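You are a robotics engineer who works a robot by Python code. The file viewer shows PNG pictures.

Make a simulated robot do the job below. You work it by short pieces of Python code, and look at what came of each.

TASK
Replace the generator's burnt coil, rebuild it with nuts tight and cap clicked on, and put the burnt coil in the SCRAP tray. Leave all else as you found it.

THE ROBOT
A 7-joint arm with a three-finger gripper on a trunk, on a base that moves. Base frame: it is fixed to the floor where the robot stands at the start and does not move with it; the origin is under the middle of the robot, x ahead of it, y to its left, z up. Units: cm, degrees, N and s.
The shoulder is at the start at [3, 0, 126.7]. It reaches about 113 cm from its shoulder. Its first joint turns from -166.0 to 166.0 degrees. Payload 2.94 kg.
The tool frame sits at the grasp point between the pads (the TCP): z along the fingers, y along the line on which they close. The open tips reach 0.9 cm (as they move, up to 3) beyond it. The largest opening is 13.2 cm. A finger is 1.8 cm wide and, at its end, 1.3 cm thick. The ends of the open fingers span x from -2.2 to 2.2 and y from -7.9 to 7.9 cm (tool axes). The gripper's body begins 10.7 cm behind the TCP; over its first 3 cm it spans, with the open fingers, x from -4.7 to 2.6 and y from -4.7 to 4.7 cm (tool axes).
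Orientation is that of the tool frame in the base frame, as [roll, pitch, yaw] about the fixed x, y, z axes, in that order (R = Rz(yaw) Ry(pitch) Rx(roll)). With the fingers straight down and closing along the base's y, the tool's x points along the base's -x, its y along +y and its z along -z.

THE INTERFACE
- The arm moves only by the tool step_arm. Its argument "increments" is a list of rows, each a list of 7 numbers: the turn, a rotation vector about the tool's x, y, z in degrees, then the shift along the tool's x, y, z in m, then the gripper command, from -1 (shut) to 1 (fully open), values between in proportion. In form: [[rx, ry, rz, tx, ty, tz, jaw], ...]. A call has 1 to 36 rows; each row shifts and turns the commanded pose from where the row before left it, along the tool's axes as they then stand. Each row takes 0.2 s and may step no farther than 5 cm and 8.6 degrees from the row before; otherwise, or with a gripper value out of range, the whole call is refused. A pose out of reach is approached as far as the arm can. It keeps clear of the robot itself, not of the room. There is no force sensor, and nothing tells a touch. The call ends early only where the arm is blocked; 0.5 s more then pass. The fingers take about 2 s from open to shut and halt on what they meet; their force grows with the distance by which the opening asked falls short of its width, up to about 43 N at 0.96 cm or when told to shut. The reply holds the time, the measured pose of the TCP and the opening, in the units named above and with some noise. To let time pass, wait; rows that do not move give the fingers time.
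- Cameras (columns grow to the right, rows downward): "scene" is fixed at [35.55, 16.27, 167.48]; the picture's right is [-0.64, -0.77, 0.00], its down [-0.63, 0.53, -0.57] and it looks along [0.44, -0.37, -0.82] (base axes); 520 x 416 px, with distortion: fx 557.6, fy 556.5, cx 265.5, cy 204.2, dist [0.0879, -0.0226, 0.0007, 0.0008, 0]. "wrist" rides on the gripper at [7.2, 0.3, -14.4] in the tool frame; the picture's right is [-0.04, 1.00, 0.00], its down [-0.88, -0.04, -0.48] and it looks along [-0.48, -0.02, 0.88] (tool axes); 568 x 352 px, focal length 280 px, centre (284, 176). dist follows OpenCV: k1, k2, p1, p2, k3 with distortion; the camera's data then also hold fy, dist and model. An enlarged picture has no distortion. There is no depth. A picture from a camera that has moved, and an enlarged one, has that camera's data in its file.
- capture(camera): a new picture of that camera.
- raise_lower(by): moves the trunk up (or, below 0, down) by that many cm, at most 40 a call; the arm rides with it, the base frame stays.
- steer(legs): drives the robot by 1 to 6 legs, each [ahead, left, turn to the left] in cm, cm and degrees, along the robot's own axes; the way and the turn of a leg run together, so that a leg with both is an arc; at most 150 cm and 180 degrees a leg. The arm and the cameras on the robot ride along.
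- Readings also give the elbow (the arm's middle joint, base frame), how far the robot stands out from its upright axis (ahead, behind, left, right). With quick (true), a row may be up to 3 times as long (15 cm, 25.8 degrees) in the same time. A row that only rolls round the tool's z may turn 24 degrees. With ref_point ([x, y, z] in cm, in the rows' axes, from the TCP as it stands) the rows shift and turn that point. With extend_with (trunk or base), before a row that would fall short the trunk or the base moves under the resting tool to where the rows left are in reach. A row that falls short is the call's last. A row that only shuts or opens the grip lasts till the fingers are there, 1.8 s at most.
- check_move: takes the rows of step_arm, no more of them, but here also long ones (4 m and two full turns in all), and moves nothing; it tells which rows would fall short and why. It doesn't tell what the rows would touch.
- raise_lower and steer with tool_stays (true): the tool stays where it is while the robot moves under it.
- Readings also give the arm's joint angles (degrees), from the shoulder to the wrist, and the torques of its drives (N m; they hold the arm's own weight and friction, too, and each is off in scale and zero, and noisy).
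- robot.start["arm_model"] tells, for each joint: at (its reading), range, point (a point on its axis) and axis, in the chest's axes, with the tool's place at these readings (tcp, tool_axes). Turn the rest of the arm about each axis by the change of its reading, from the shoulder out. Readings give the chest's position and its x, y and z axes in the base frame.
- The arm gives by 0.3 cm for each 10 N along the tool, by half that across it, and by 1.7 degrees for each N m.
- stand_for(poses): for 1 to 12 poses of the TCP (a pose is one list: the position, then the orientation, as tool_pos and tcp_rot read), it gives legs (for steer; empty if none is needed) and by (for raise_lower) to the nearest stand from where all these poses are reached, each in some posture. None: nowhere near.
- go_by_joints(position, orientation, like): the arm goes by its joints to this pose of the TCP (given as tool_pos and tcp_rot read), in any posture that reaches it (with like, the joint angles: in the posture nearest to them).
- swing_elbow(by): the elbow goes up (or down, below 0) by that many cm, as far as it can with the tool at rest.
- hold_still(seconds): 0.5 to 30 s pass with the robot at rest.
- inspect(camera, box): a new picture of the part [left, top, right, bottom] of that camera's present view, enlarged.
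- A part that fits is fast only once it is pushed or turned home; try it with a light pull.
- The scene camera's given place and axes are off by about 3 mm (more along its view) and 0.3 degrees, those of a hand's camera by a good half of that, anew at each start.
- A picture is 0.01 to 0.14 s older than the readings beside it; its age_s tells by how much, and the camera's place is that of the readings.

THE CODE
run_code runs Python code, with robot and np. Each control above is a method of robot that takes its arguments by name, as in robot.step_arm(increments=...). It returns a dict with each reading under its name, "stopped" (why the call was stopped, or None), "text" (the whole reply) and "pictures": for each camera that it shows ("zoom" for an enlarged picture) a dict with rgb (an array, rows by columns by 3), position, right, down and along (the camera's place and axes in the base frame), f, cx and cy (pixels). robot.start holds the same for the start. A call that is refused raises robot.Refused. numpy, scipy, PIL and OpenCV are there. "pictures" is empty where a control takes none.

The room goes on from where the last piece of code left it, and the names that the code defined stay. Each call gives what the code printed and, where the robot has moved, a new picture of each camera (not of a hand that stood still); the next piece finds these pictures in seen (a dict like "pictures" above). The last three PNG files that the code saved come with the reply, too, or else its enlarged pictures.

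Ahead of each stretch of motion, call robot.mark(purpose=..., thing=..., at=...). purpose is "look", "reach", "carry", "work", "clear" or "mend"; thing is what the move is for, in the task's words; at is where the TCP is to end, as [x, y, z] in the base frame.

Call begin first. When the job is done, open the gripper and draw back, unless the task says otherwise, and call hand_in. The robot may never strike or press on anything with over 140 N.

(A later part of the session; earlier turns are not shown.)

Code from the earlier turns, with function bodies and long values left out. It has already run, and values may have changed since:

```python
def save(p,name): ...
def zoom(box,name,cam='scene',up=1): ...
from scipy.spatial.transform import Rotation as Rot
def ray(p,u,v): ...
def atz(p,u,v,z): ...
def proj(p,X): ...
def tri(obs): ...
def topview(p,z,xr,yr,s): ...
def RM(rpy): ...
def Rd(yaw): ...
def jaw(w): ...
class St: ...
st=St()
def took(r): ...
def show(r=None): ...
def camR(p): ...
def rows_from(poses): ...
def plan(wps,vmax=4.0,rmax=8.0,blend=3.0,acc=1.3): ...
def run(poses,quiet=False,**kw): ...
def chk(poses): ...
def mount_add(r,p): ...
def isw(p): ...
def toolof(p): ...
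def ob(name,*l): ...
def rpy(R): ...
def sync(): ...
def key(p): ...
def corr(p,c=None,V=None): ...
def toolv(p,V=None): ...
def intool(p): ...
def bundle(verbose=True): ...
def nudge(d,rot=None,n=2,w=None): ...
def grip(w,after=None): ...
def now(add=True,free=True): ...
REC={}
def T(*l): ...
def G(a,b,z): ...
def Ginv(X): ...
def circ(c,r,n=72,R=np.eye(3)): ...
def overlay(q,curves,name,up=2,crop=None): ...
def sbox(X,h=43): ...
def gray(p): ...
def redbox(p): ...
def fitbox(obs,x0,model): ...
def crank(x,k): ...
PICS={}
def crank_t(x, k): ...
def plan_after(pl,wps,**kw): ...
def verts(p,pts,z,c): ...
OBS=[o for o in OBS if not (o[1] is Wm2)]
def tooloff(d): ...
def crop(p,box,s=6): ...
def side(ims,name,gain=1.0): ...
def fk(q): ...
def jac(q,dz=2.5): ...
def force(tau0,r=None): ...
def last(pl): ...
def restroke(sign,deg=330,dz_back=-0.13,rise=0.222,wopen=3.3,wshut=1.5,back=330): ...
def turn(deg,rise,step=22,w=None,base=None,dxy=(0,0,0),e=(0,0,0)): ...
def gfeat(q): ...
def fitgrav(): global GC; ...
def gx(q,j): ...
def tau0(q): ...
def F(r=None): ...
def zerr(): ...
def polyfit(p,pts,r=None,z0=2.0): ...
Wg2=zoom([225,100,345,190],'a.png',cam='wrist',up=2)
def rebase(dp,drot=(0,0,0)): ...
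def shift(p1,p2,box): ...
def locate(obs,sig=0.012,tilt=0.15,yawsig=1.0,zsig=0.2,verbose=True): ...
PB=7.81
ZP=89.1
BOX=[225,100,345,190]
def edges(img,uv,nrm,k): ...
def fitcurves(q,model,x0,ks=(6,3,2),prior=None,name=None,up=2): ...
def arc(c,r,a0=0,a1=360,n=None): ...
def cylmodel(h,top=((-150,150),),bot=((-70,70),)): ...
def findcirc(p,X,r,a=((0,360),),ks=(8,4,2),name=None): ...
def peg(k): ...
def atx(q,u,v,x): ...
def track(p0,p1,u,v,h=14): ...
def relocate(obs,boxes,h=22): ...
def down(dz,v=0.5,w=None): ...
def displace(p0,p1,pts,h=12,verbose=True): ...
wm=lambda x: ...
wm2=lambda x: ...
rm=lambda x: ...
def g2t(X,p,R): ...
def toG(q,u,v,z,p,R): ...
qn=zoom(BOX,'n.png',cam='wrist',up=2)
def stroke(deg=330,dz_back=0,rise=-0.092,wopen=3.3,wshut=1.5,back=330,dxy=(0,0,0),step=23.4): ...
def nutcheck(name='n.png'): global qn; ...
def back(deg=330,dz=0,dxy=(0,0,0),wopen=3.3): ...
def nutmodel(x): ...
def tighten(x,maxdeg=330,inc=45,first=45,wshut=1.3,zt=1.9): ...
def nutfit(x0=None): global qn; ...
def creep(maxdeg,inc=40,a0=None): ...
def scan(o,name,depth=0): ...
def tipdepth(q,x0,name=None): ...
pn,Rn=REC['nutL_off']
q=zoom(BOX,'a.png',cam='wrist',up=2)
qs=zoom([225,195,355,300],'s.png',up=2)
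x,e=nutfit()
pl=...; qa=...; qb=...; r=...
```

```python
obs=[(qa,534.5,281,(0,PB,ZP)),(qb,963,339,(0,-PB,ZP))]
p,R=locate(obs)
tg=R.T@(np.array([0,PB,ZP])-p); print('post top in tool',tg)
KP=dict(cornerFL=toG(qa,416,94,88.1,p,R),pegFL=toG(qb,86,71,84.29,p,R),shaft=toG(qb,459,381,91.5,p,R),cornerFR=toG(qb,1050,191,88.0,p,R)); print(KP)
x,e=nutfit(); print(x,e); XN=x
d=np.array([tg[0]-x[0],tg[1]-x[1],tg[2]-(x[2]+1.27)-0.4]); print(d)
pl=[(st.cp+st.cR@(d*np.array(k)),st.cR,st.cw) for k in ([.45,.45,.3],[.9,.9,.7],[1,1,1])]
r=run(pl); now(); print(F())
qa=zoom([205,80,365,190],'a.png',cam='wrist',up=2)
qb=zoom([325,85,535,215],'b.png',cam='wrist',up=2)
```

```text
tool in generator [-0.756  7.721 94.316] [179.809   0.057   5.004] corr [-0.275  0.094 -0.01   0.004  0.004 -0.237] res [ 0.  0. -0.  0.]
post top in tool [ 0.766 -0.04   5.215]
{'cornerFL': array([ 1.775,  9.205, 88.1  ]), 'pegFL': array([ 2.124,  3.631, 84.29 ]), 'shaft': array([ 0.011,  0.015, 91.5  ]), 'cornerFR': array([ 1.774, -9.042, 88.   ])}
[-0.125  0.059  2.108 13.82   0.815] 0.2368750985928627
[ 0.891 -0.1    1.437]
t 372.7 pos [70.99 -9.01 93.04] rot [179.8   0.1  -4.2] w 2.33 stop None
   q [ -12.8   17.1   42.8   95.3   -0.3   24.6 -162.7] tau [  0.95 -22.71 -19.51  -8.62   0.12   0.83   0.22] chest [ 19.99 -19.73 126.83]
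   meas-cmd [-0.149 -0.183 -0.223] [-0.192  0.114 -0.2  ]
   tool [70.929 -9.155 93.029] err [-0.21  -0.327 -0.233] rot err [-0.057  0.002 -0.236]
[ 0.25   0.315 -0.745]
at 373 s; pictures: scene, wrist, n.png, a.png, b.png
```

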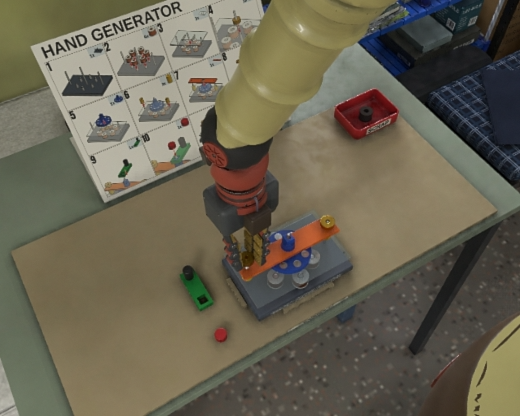

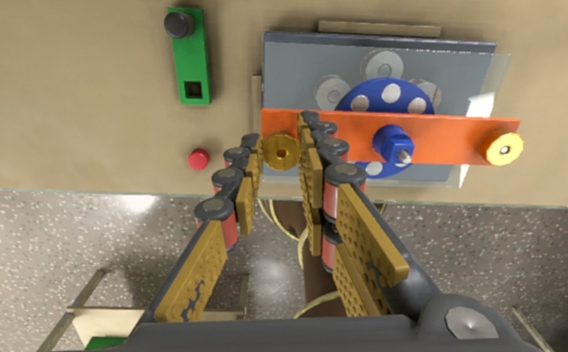

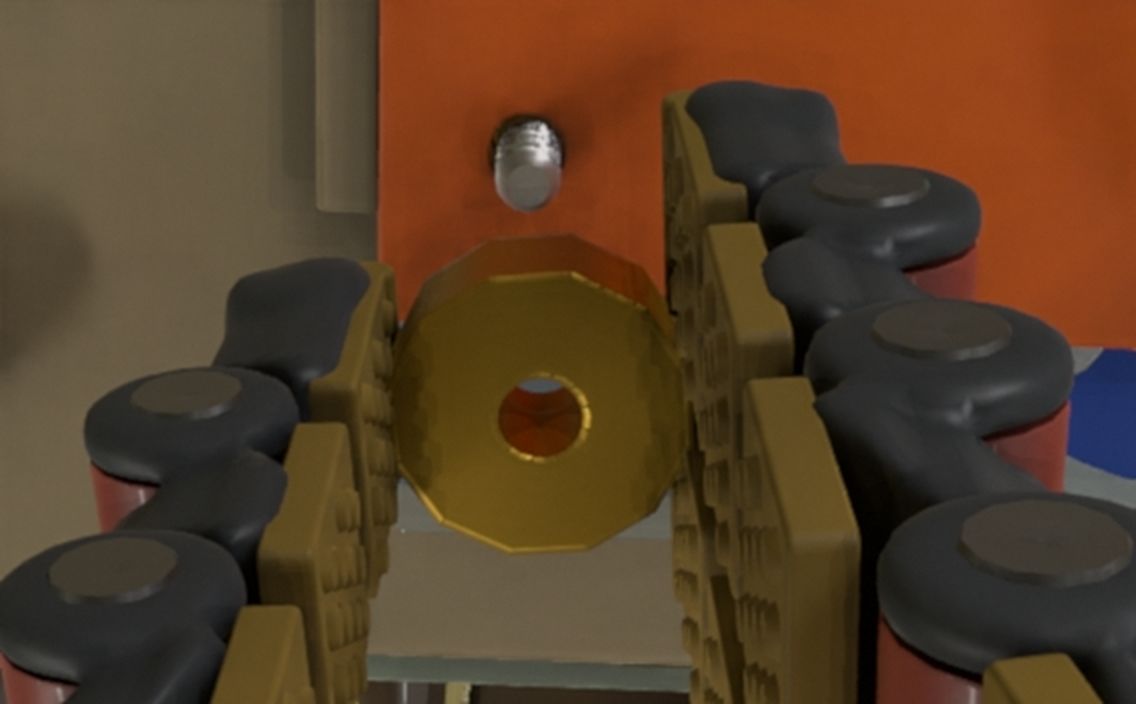

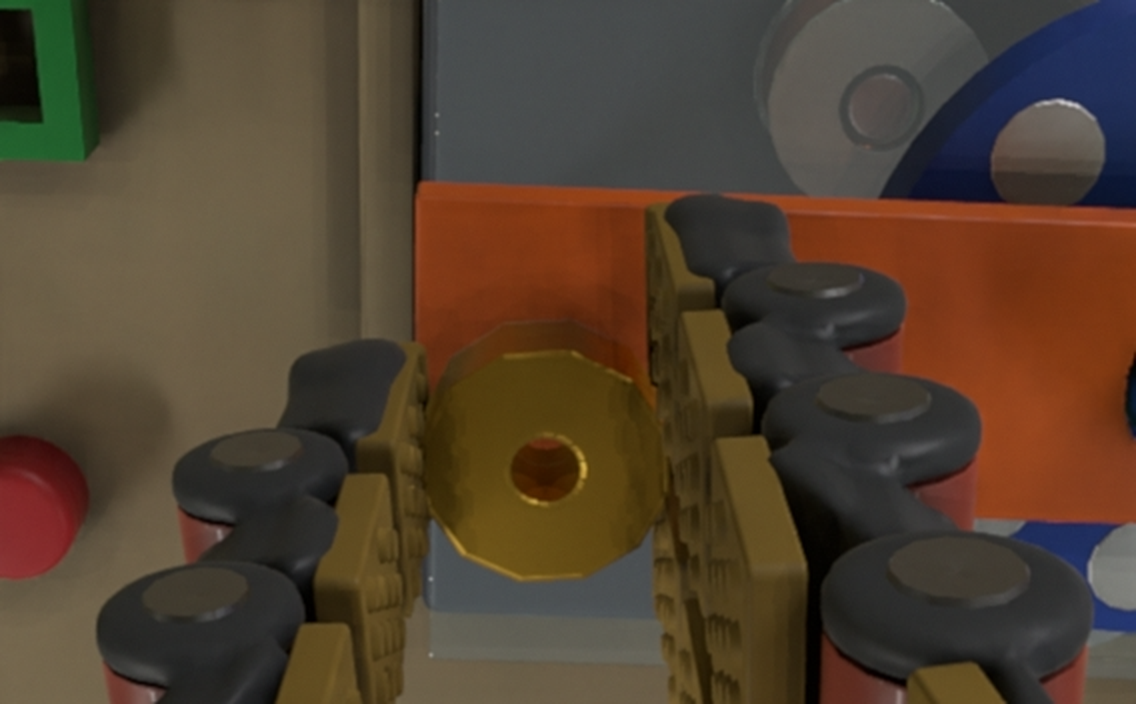

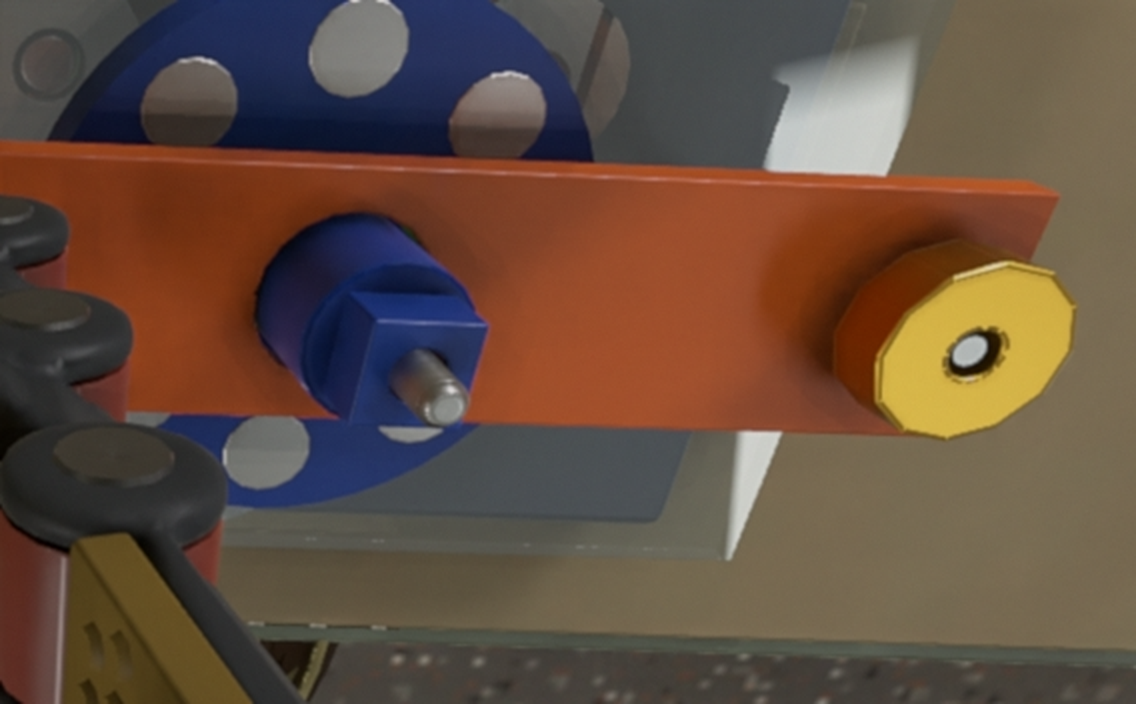

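```python
obs=[(qa,417,196,KP['cornerFL']),(qb,49,64,KP['pegFL']),(qb,969,351,(0,-PB,ZP)),(qb,445,408,KP['shaft']),(qb,1059,197,KP['cornerFR'])]
p,R=locate(obs)
tg=R.T@(np.array([0,PB,ZP])-p); print('post top in tool',tg)
```

```text
tool in generator [-0.011  7.816 92.896] [179.964  -0.213   4.933] corr [-0.187  0.126 -0.133  0.039 -0.208 -0.13 ] res [ 0.006  0.012 -0.003 -0.017 -0.003  0.014 -0.    -0.001  0.001 -0.009]
post top in tool [-0.004  0.004  3.796]
at 373 s; pictures: none, as the robot has not moved
```

```python
pl=nudge([0.0,-0.045,0.3],n=1)
r=run(pl+[(pl[-1][0]+np.array([0,0,-d]),pl[-1][1],pl[-1][2]) for d in (0.45,0.85)])
now(free=False); f=F(); z=zerr(); print(f,z,st.cp)
if f[2]<4:
    r=run([(st.cp+np.array([0,0,-0.3]),st.cR,st.cw)])
    now(free=False); f=F(); z=zerr(); print(f,z,st.cp)
x,e=nutfit(); print(x,e)
```

```text
t 374.0 pos [70.96 -8.91 91.79] rot [-180.     0.    -4.2] w 2.33 stop None
   q [ -12.7   18.3   43.4   94.6    0.1   23.4 -163.2] tau [  0.9  -23.64 -20.41  -9.57   0.01   0.2    0.38] chest [ 20.01 -19.74 126.83]
   meas-cmd [-0.182 -0.128 -0.323] [ 0.  -0.  -0.2]
   tool [70.98  -9.051 91.739] err [-0.162 -0.269 -0.374] rot err [ 0.043 -0.012 -0.062]
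[-2.013  0.701 -0.208] -0.34835240352228425 [71.142 -8.782 92.113]
t 374.5 pos [70.89 -9.   91.51] rot [-180.     0.    -4.2] w 2.33 stop None
   q [ -12.7   18.6   43.5   94.4    0.1   23.2 -163.2] tau [  1.36 -23.95 -21.75 -10.01   0.17  -0.15   0.26] chest [ 19.99 -19.75 126.83]
   meas-cmd [-0.252 -0.218 -0.303] [ 0.  -0.  -0.2]
   tool [71.021 -9.107 91.425] err [-0.121 -0.325 -0.388] rot err [ 0.077  0.034 -0.267]
[-2.877 -0.73  -0.583] -0.3452444903621412 [71.142 -8.782 91.813]
[ 0.033  0.053  1.678 15.029  0.893] 0.22170123610539294
at 374 s; pictures: scene, wrist, n.png
```

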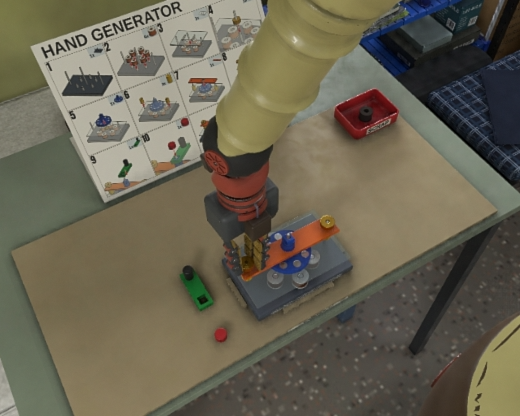

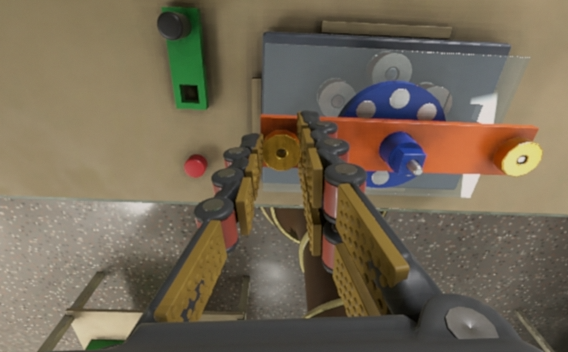

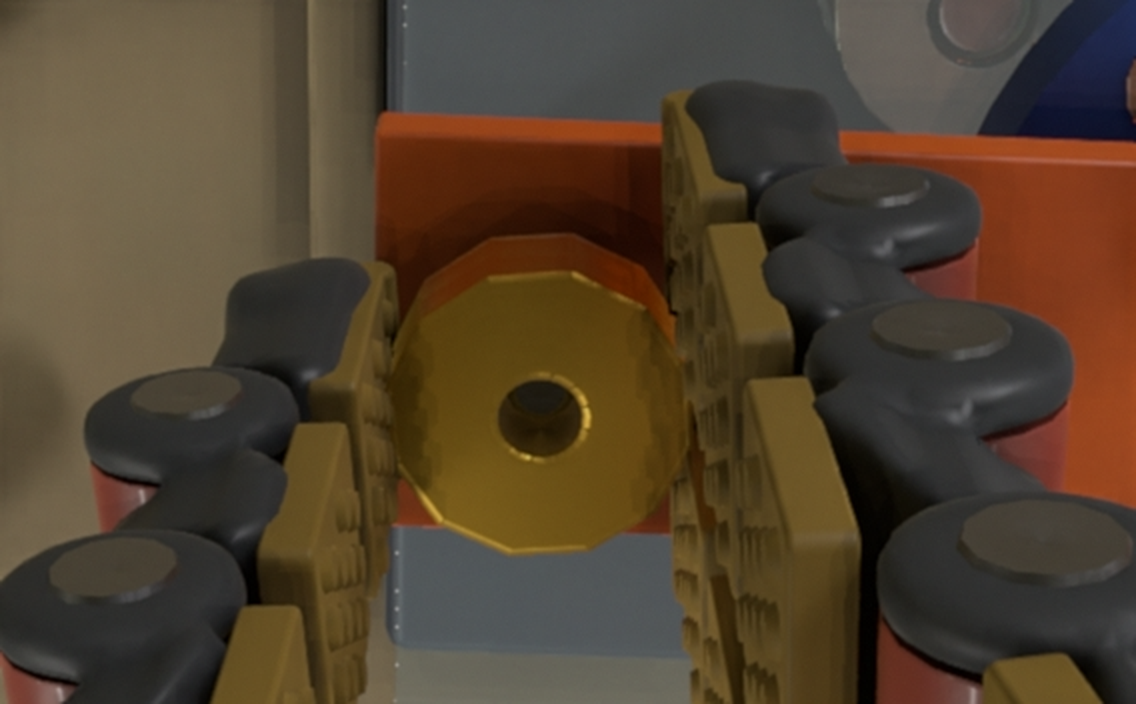

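```python
robot.mark(purpose="work", thing="left brass nut", at=list(map(float,G(0.05,PB+0.05,91.2))))
pl=[(st.cp+np.array([-0.03,0,-0.14]),st.cR,st.cw)]
pl+=turn(-327,-0.09,step=23.4,base=last(pl),e=(0.01,0.05,0))
r=run(pl); now(free=False); print(F(),zerr(),r["joints allow a turn about the tool's z of"])
x,e=nutfit(); print(x,e); print(tipdepth(qn,x,'o.png'))
```

```text
t 378.0 pos [70.82 -8.96 91.34] rot [-179.9    0.1   29.2] w 2.33 stop None
   q [-12.7  19.   43.2  94.4   0.2  23.3 163.5] tau [  3.05 -23.37 -20.14  -9.82  -0.04  -0.33   0.2 ] chest [ 19.91 -19.83 126.95]
   meas-cmd [-0.266 -0.166 -0.243] [0.039 0.136 0.2  ]
   tool [70.979 -8.935 91.371] err [-0.107 -0.141 -0.212] rot err [0.062 0.132 0.051]
[-3.887  1.038  2.668] -0.22729631362622627 [0.0, -330.0]
[ 0.001  0.045  1.701 13.461  0.921] 0.19580859845396728
(array([ 0.001,  0.047,  1.703, 12.944,  0.914]), 0.1858428934380178, array([ 0.133,  0.282, -0.006]), 0.4596700921714929)
at 378 s; pictures: scene, wrist, n.png, o.png
```

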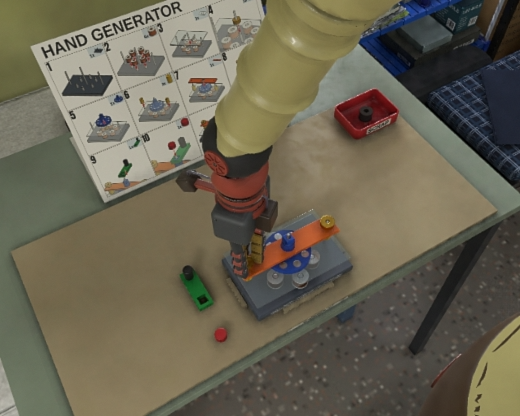

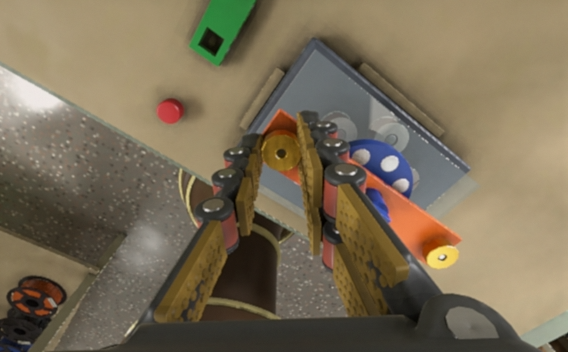

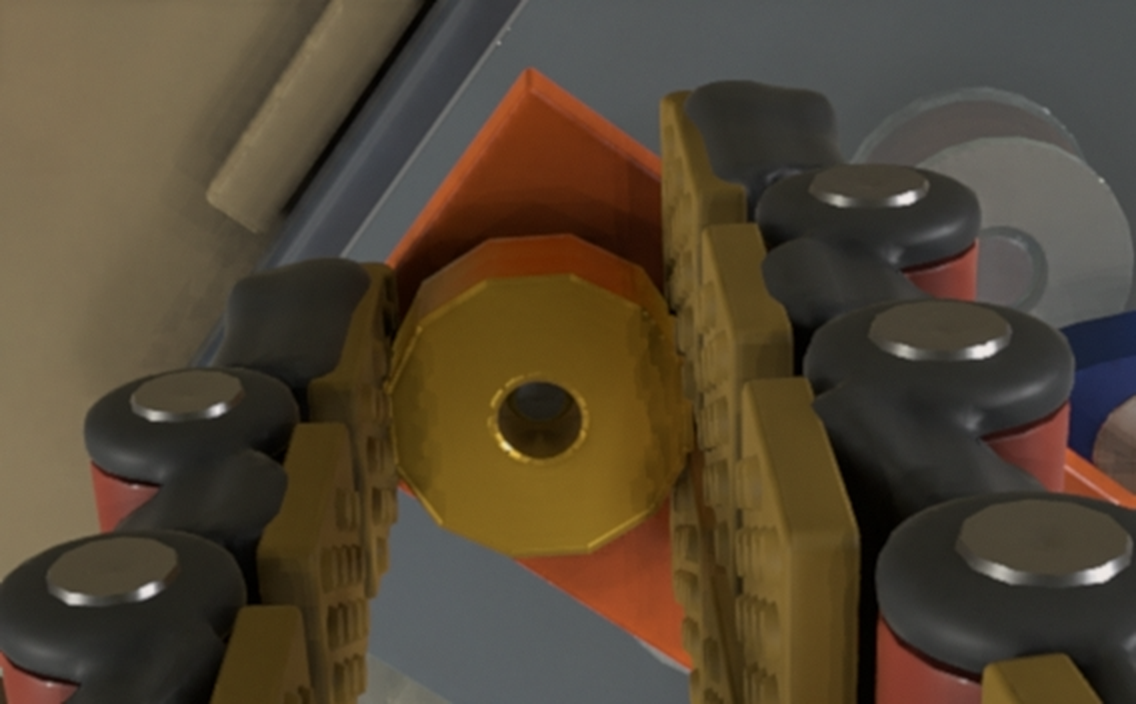

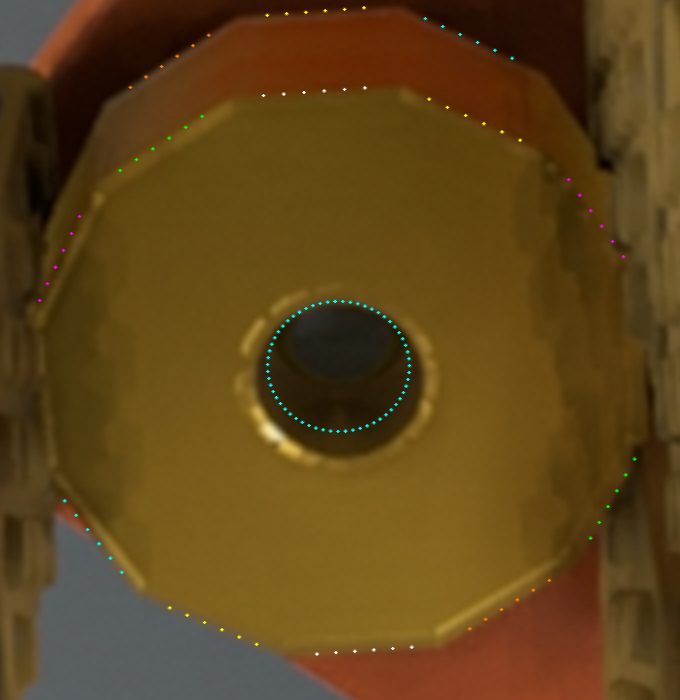

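```python
def tip(q,x,d0):
    qi=intool(q)
    m=lambda y:[arc([x[0],x[1]+y[1],x[2]+y[0]],0.207,*( (0,360) if d0<0.25 else (110,250)),n=30)]
    y,e=fitcurves(qi,m,[d0,0],ks=(3,2,2),prior=[1,.05])
    u,v=proj(qi,x[None,:3])[0]
    overlay(qi,m(y),'o.png',up=4,crop=[int(u*4-340),int(v*4-380),int(u*4+340),int(v*4+320)])
    return y[0],e
print(tip(qn,x,0.45))
def fullstroke(zt=1.85,press=0.0,deg=330):
    r=run(back(dz=0.0),quiet=True)
    x,e=nutfit(); print('open: nut',x,e,'F',F())
    d=np.clip([x[0]-0.0,x[1]-0.05,x[2]-zt],-0.3,0.3)
    pl=grip(1.5,nudge(d,n=1)); pl+=turn(-deg,-0.092*deg/330-press,step=23.4,base=last(pl),e=(0,0.05,0))
    r=run(pl); x,e=nutfit(); print('shut: nut',x,e,'F',F()); return x
x=fullstroke(press=0.05)
print(tip(qn,x,0.36))
```

```text
(np.float64(0.43033255095737455), 0.22200382096830584)
open: nut [-0.011  0.023  1.541 13.628  0.887] 0.15283403930639747 F [ 0.12  -0.183  0.02 ]
t 387.2 pos [70.81 -9.02 91.68] rot [-179.9    0.1   28.7] w 2.31 stop None
   q [-12.7  19.1  42.9  94.7   0.3  23.4 163.7] tau [  3.11 -24.53 -20.83 -10.04  -0.35  -0.05   0.23] chest [ 20.04 -19.7  126.81]
   meas-cmd [-0.271 -0.228 -0.061] [ 0.039  0.136 -0.3  ]
shut: nut [ 0.076  0.086  1.82  12.625  0.91 ] 0.21953243141556045 F [-3.511  3.654 -0.582]
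(np.float64(0.35100681997061917), 0.23796216221980426)
at 387 s; pictures: scene, wrist, n.png, o.png
```

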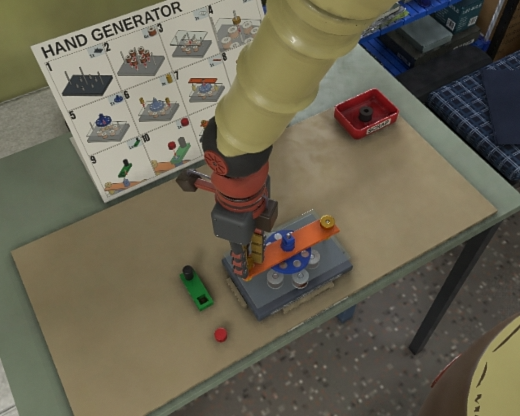

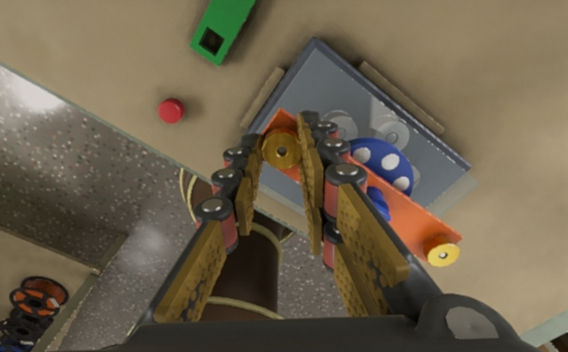

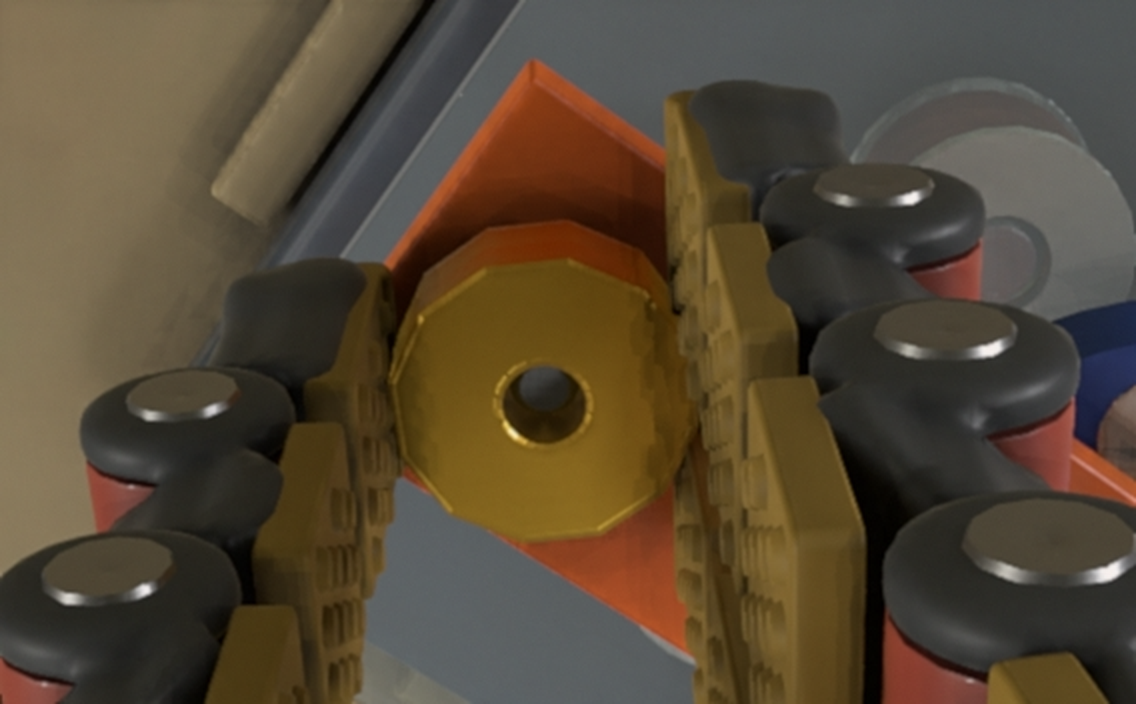

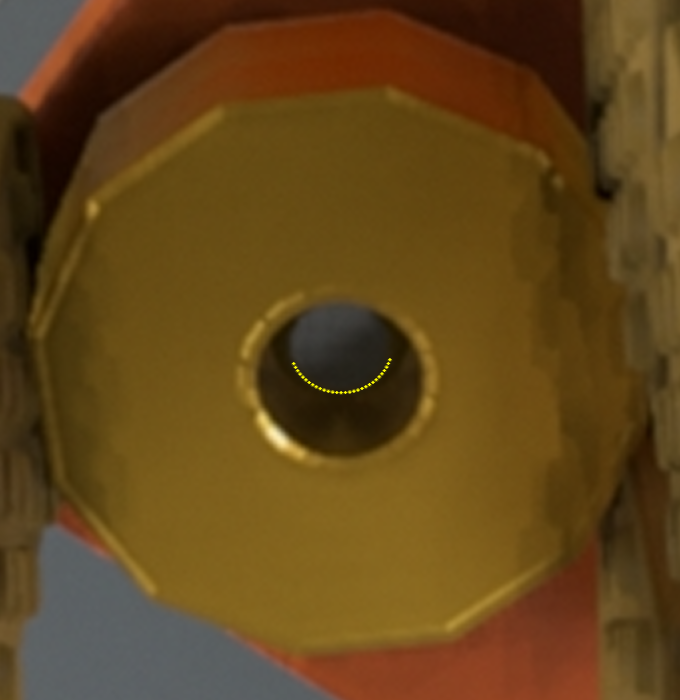

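```python
x=fullstroke(zt=1.88)
print(tip(qn,x,0.26))
x=fullstroke(zt=1.88)
print(tip(qn,x,0.18)); print(tipdepth(qn,x))
qs=zoom([225,195,355,300],'s.png',up=2)
```

```text
open: nut [ 0.001  0.022  1.742 11.399  0.889] 0.04990596754324123 F [ 0.27  -0.384 -0.842]
t 396.2 pos [70.81 -9.09 91.52] rot [179.8   0.   28.6] w 2.33 stop None
   q [-12.8  18.8  43.2  94.9  -0.2  22.8 164.3] tau [  1.21 -23.87 -21.25  -9.19   0.31   0.41   0.06] chest [ 20.11 -19.79 126.89]
   meas-cmd [-0.279 -0.301 -0.267] [-0.175 -0.096 -0.4  ]
shut: nut [ 0.088  0.014  1.937 20.684  0.909] 0.21792275310107467 F [-0.772 -1.466 -2.221]
(np.float64(0.2646681745678832), 0.018752042734638437)
open: nut [-0.064  0.034  1.837 17.098  0.889] 0.16401527245746214 F [-0.062  1.201 -0.465]
t 405.3 pos [70.96 -9.08 91.44] rot [-179.9   -0.3   28.8] w 2.33 stop None
   q [-12.6  18.8  43.2  95.    0.7  22.5 163.3] tau [  2.45 -24.25 -19.15  -7.66  -0.17   0.62   0.2 ] chest [ 20.13 -19.75 126.89]
   meas-cmd [-0.072 -0.283 -0.298] [ 0.233 -0.214 -0.2  ]
shut: nut [ 0.068  0.061  1.854 15.972  0.889] 0.19016040412203583 F [-0.769  2.79  -0.463]
(np.float64(0.17277898234218267), 0.015590839476624112)
(array([ 0.045,  0.064,  1.906, 17.435,  0.894]), 0.17787631039535995, array([ 0.171,  0.208, -0.002]), 0.027632560540169902)
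at 405 s; pictures: scene, wrist, n.png, o.png, s.png
```

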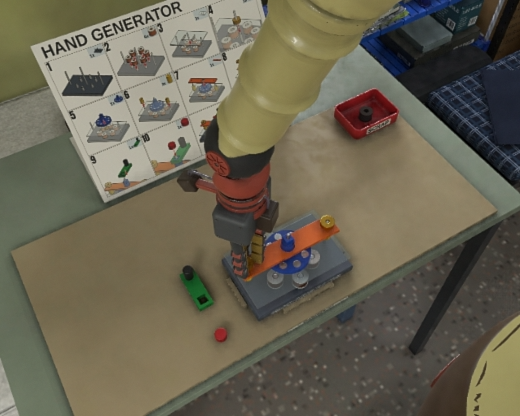

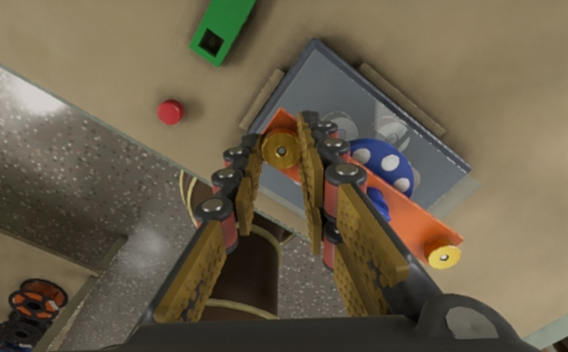

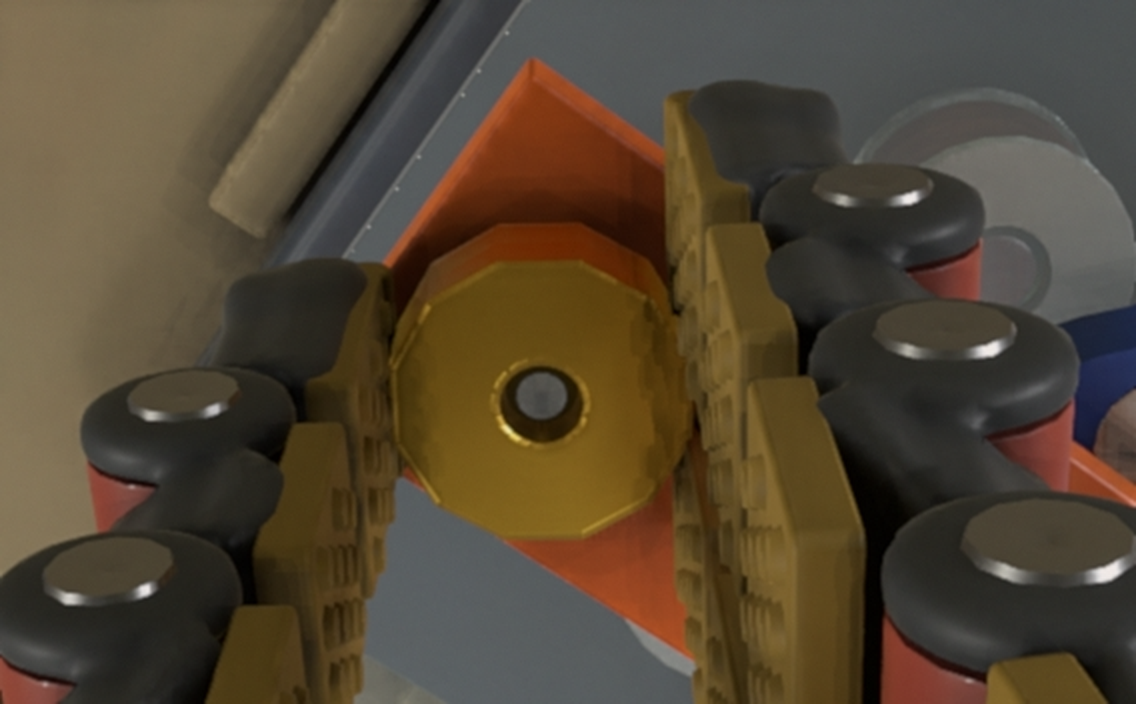

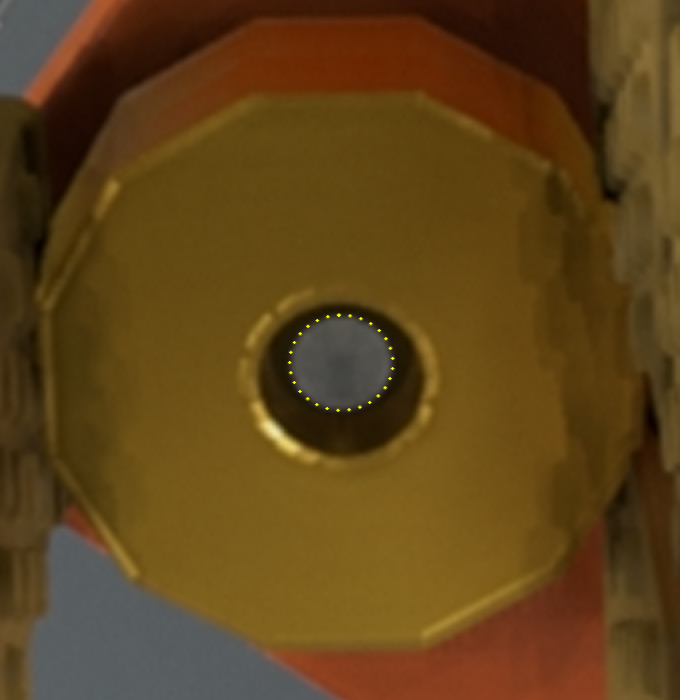

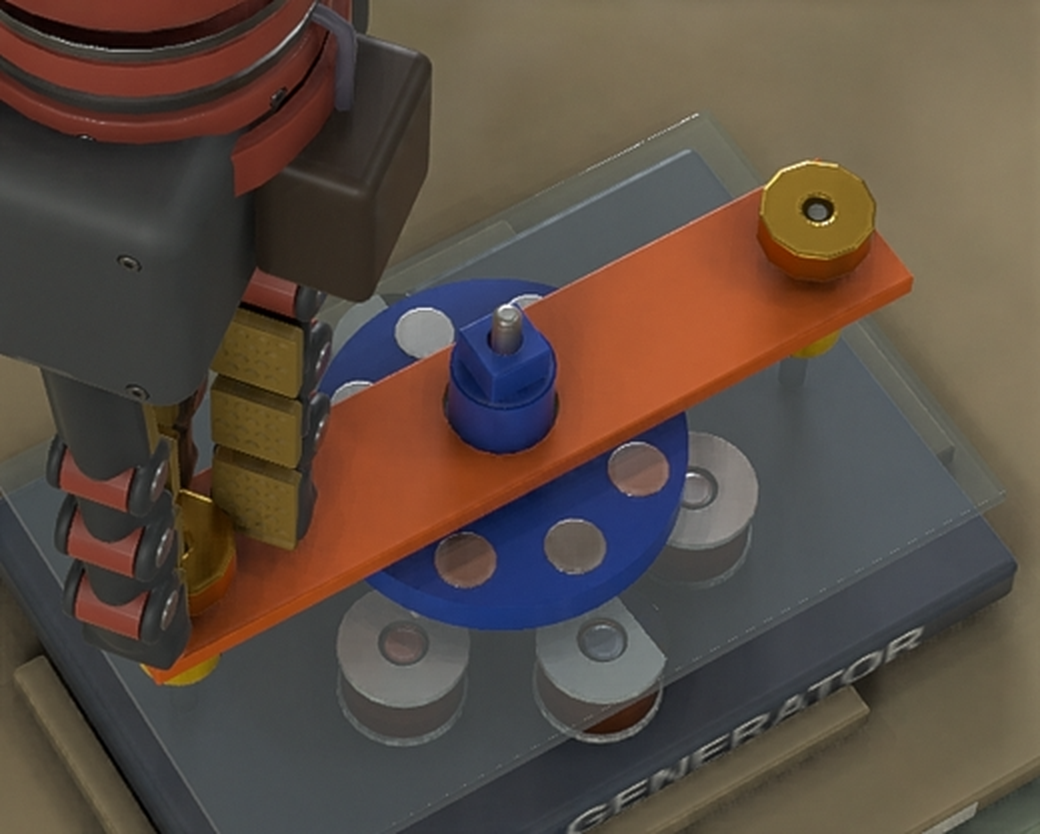

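```python
r=run(back(dz=0.0),quiet=True)
x,e=nutfit(); print('open: nut',x,e,'F',F())
d=np.clip([x[0]-0.0,x[1]-0.05,x[2]-1.9],-0.3,0.3); a_prev=x[3]
def creep2(pl,segs,a_prev):
    tot=0
    for dg in segs:
        pl+=turn(-dg,-0.097*dg/360,step=20,base=last(pl) if pl else None,e=(0,0.05,0))
        r=run(pl,quiet=True); pl=[]; tot+=dg
        ye=Rot.from_matrix(st.R@st.cR.T).as_rotvec(degrees=True)[2]; t7=r['joint torques'][6]
        x,e=nutfit(); slip=((a_prev-x[3]+15)%30-15); a_prev=x[3]
        print(tot,'tau7',t7,'w',r['gripper_width'],'yaw err',round(ye,2),'F',F(r),'nut',x,round(e,2),'slip',round(slip,1),'depth',round(tip(qn,x,0.12)[0],3))
        if abs(t7-0.18)>0.3 or abs(slip)>5.5 or ye>0.6: return tot
    return None
print(creep2(grip(1.3,nudge(d,n=1)),[130,80,40,40,40],a_prev))
qs=zoom([225,195,355,300],'s.png',up=2)
```

```text
open: nut [ 0.053 -0.043  1.968 17.083  0.884] 0.196972529322024 F [ 0.258 -0.598 -0.574]
130 tau7 0.3 w 2.31 yaw err 0.2 F [-3.938 -2.668  3.131] nut [ 0.101  0.09   1.796 13.411  0.874] 0.15 slip 3.7 depth 0.128
210 tau7 0.44 w 2.29 yaw err 0.2 F [-3.068  2.659  0.237] nut [-0.145  0.015  2.221 24.052  0.898] 0.19 slip -10.6 depth 0.036
210
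at 414 s; pictures: scene, wrist, n.png, o.png, s.png
```

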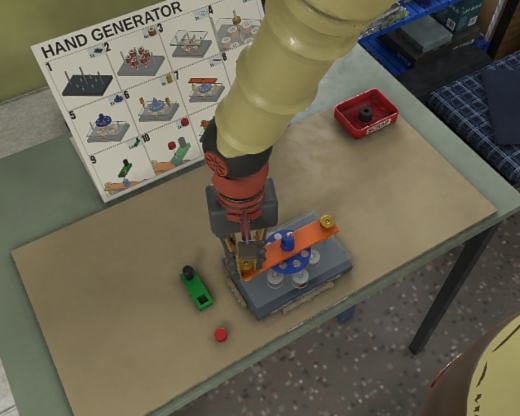

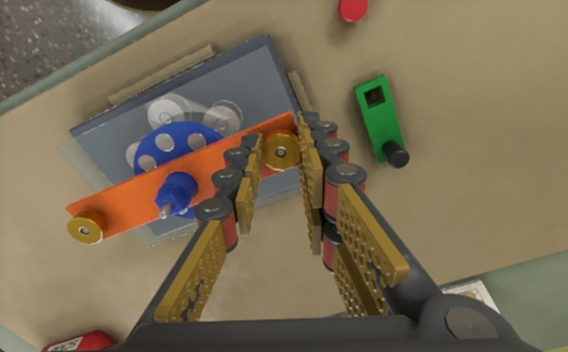

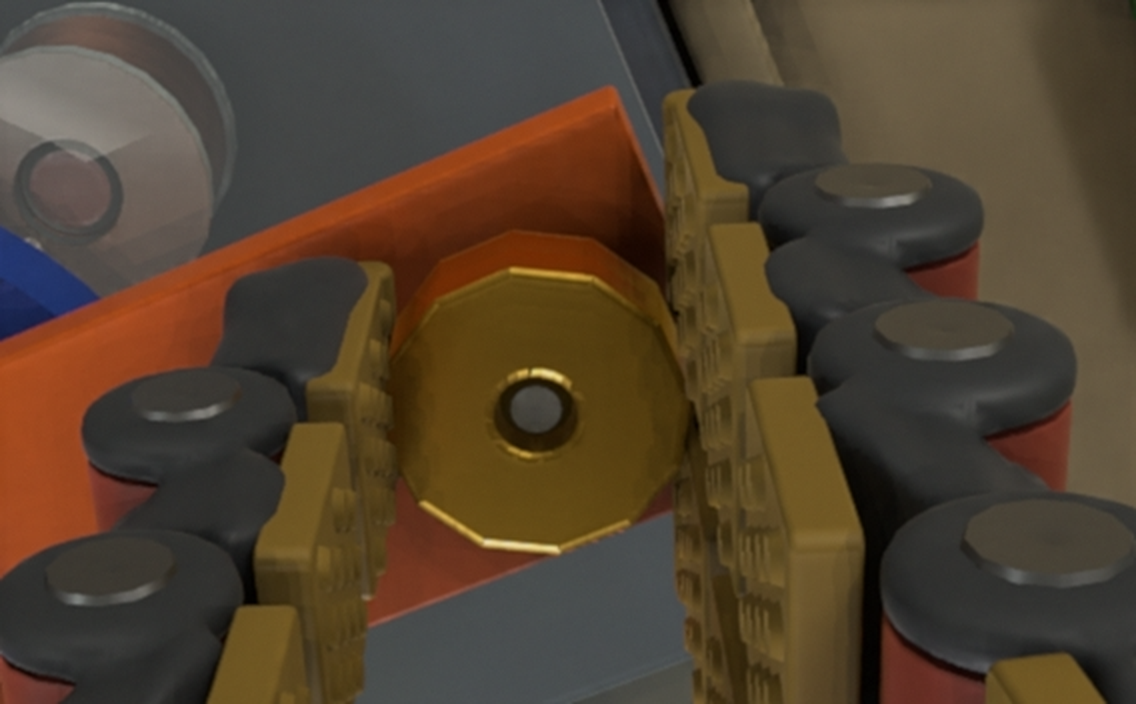

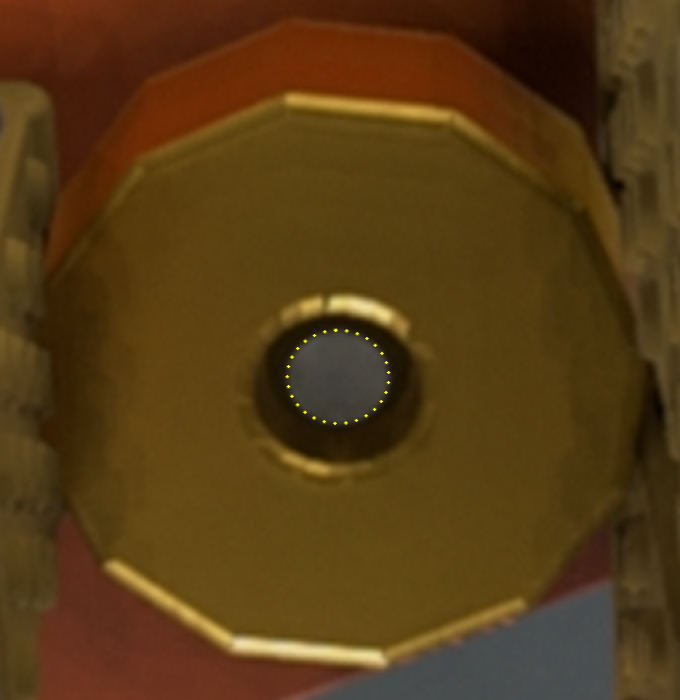

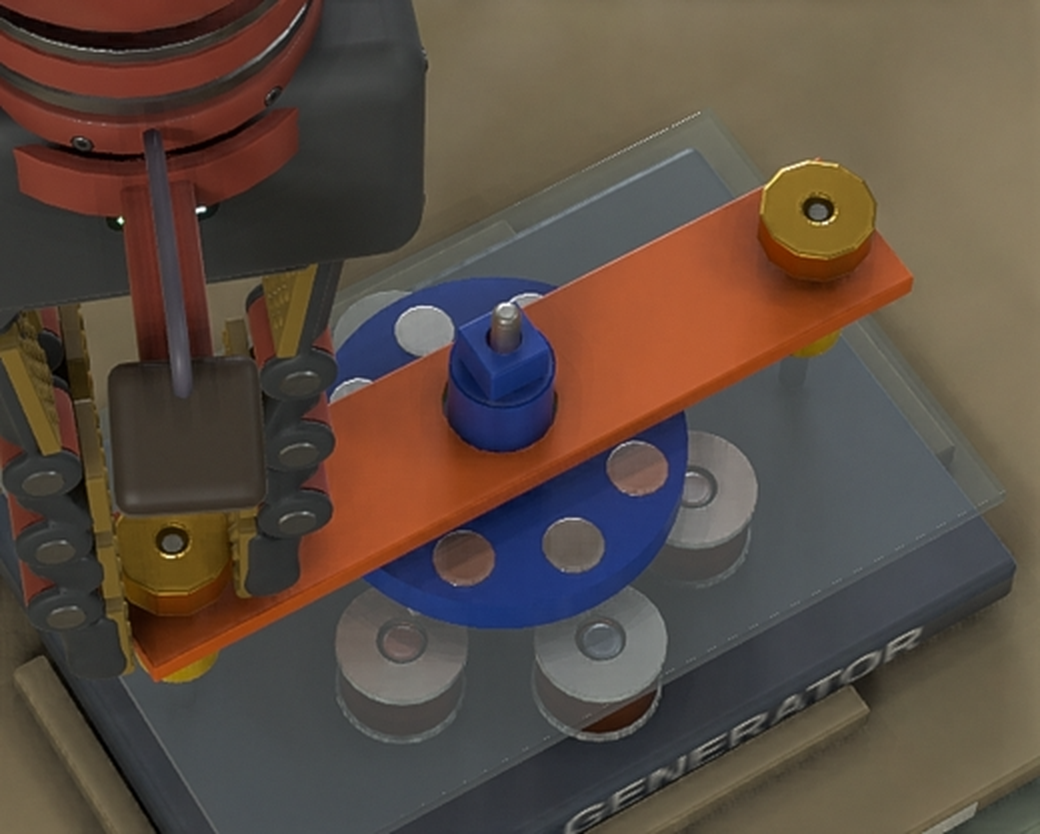

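```python
def depth2(q,x,name=None):
    qi=intool(q)
    mh=lambda y:[arc([y[0],y[1],x[2]+0.03],y[2],n=60)]
    h,e1=fitcurves(qi,mh,[x[0],x[1],0.335],ks=(4,3,2,2),prior=[1,1,0.02])
    mt=lambda y:[arc([h[0],h[1]+y[2],x[2]+0.03+y[0]],y[1],n=60)]
    t,e2=fitcurves(qi,mt,[0.08,0.207,0],ks=(4,3,2,2),prior=[1,1,1])
    u,v=proj(qi,np.array([[h[0],h[1],x[2]]]))[0]
    if name: overlay(qi,mh(h)+mt(t),name,up=8,crop=[int(u*8-250),int(v*8-250),int(u*8+250),int(v*8+250)])
    return np.round(h,3),np.round(t,3),round(e1,2),round(e2,2)
print('orig R',depth2(Wg2,[0.02,0.083,1.627],'o.png'))
print('orig R2',depth2(OBS[83][1],[0.118,0.126,3.216]))
print('orig L',depth2(OBS[78][1],[0.181,0.086,3.644]))
print('R now',depth2(PICS['nutR_back'],[0.273,0.019,1.854],'o2.png'))
print('L now',depth2(qn,[-0.06,0.02,1.9],'o3.png'))
for a in (18,22,26):
    print(fitcurves(intool(qn),nutmodel,[-0.06,0.02,1.9,a,0.89],ks=(4,3,2),prior=[1,1,.05,15,.02]))
```

```text
orig R (array([0.001, 0.08 , 0.327]), array([0.116, 0.207, 0.   ]), 0.23, 0.01)
orig R2 (array([0.103, 0.127, 0.327]), array([ 0.114,  0.209, -0.001]), 0.24, 0.01)
orig L (array([0.153, 0.092, 0.331]), array([ 0.141,  0.212, -0.003]), 0.02, 0.02)
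R now (array([0.253, 0.013, 0.327]), array([0.105, 0.208, 0.   ]), 0.24, 0.0)
L now (array([-0.06 ,  0.014,  0.332]), array([ 0.129,  0.21 , -0.001]), 0.24, 0.01)
(array([-0.009,  0.011,  1.837, 24.153,  0.888]), 0.273498852266083)
(array([-0.014,  0.009,  1.853, 24.136,  0.89 ]), 0.259854639093692)
(array([-0.018,  0.012,  1.859, 24.117,  0.891]), 0.2407044490101439)
at 414 s; pictures: o.png, o2.png, o3.png
```

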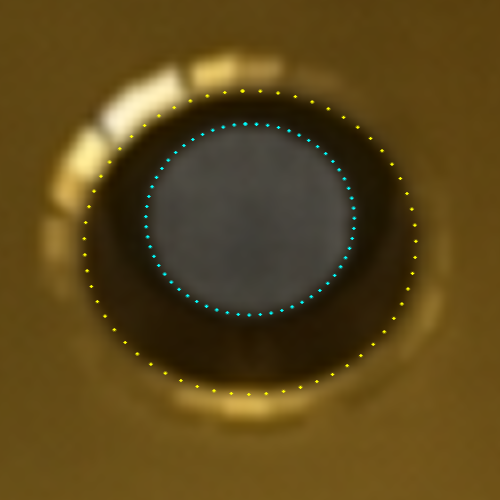

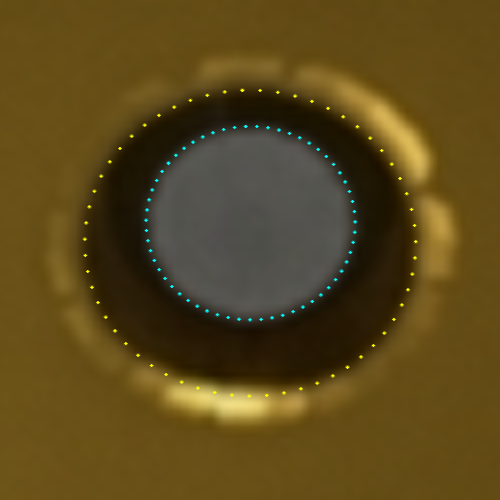

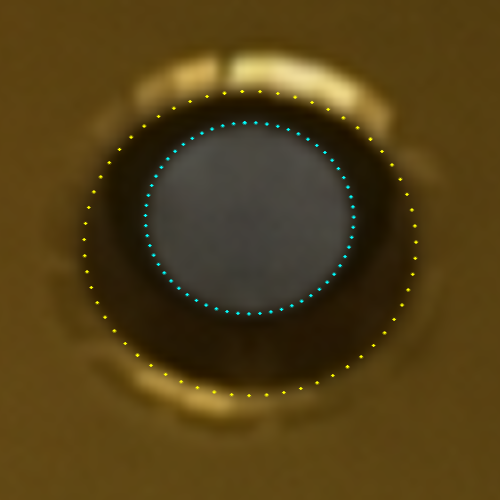

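```python
a_prev=24.1
r=run(turn(-22,-0.003,step=11,e=(-0.02,0.03,0)))
x,e=nutfit(); print(x,e,F())
for a in (0,5,10,15,20,25):
    print(fitcurves(intool(qn),nutmodel,[-0.02,0.02,1.87,a,0.89],ks=(6,4,3,2),prior=[1,1,.05,15,.02]))
print('L now',depth2(qn,[x[0],x[1],1.87],'o3.png'))
qs=zoom([225,195,355,300],'s.png',up=2)
```

```text
t 415.1 pos [70.99 -8.99 91.15] rot [-179.8    0.   127.1] w 2.29 stop None
   q [-12.8  19.4  42.8  94.7   0.1  22.9  65.4] tau [  2.28 -23.93 -20.16  -8.76   0.43   0.3    0.42] chest [ 20.15 -19.75 126.9 ]
   meas-cmd [-0.098 -0.186 -0.46 ] [-0.121  0.16   0.1  ]
[ 0.023  0.009  1.735 -6.846  0.875] 0.218576914623191 [-0.902 -2.302 -0.15 ]
(array([-0.   ,  0.011,  1.786, -6.848,  0.885]), 0.24773798060878832)
(array([ 0.01 ,  0.01 ,  1.764, -6.76 ,  0.88 ]), 0.22912903989056543)
(array([ 0.043,  0.011,  1.69 , 21.789,  0.88 ]), 0.20971526449388855)
(array([-0.002,  0.008,  1.792, 22.934,  0.887]), 0.2482683072170204)
(array([-0.001,  0.007,  1.791, 23.05 ,  0.887]), 0.24974969402438252)
(array([-0.005,  0.007,  1.799, 23.033,  0.887]), 0.26020879486197285)
L now (array([-0.052,  0.006,  0.329]), array([0.109, 0.208, 0.002]), 0.22, 0.03)
at 415 s; pictures: scene, wrist, n.png, o3.png, s.png
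```

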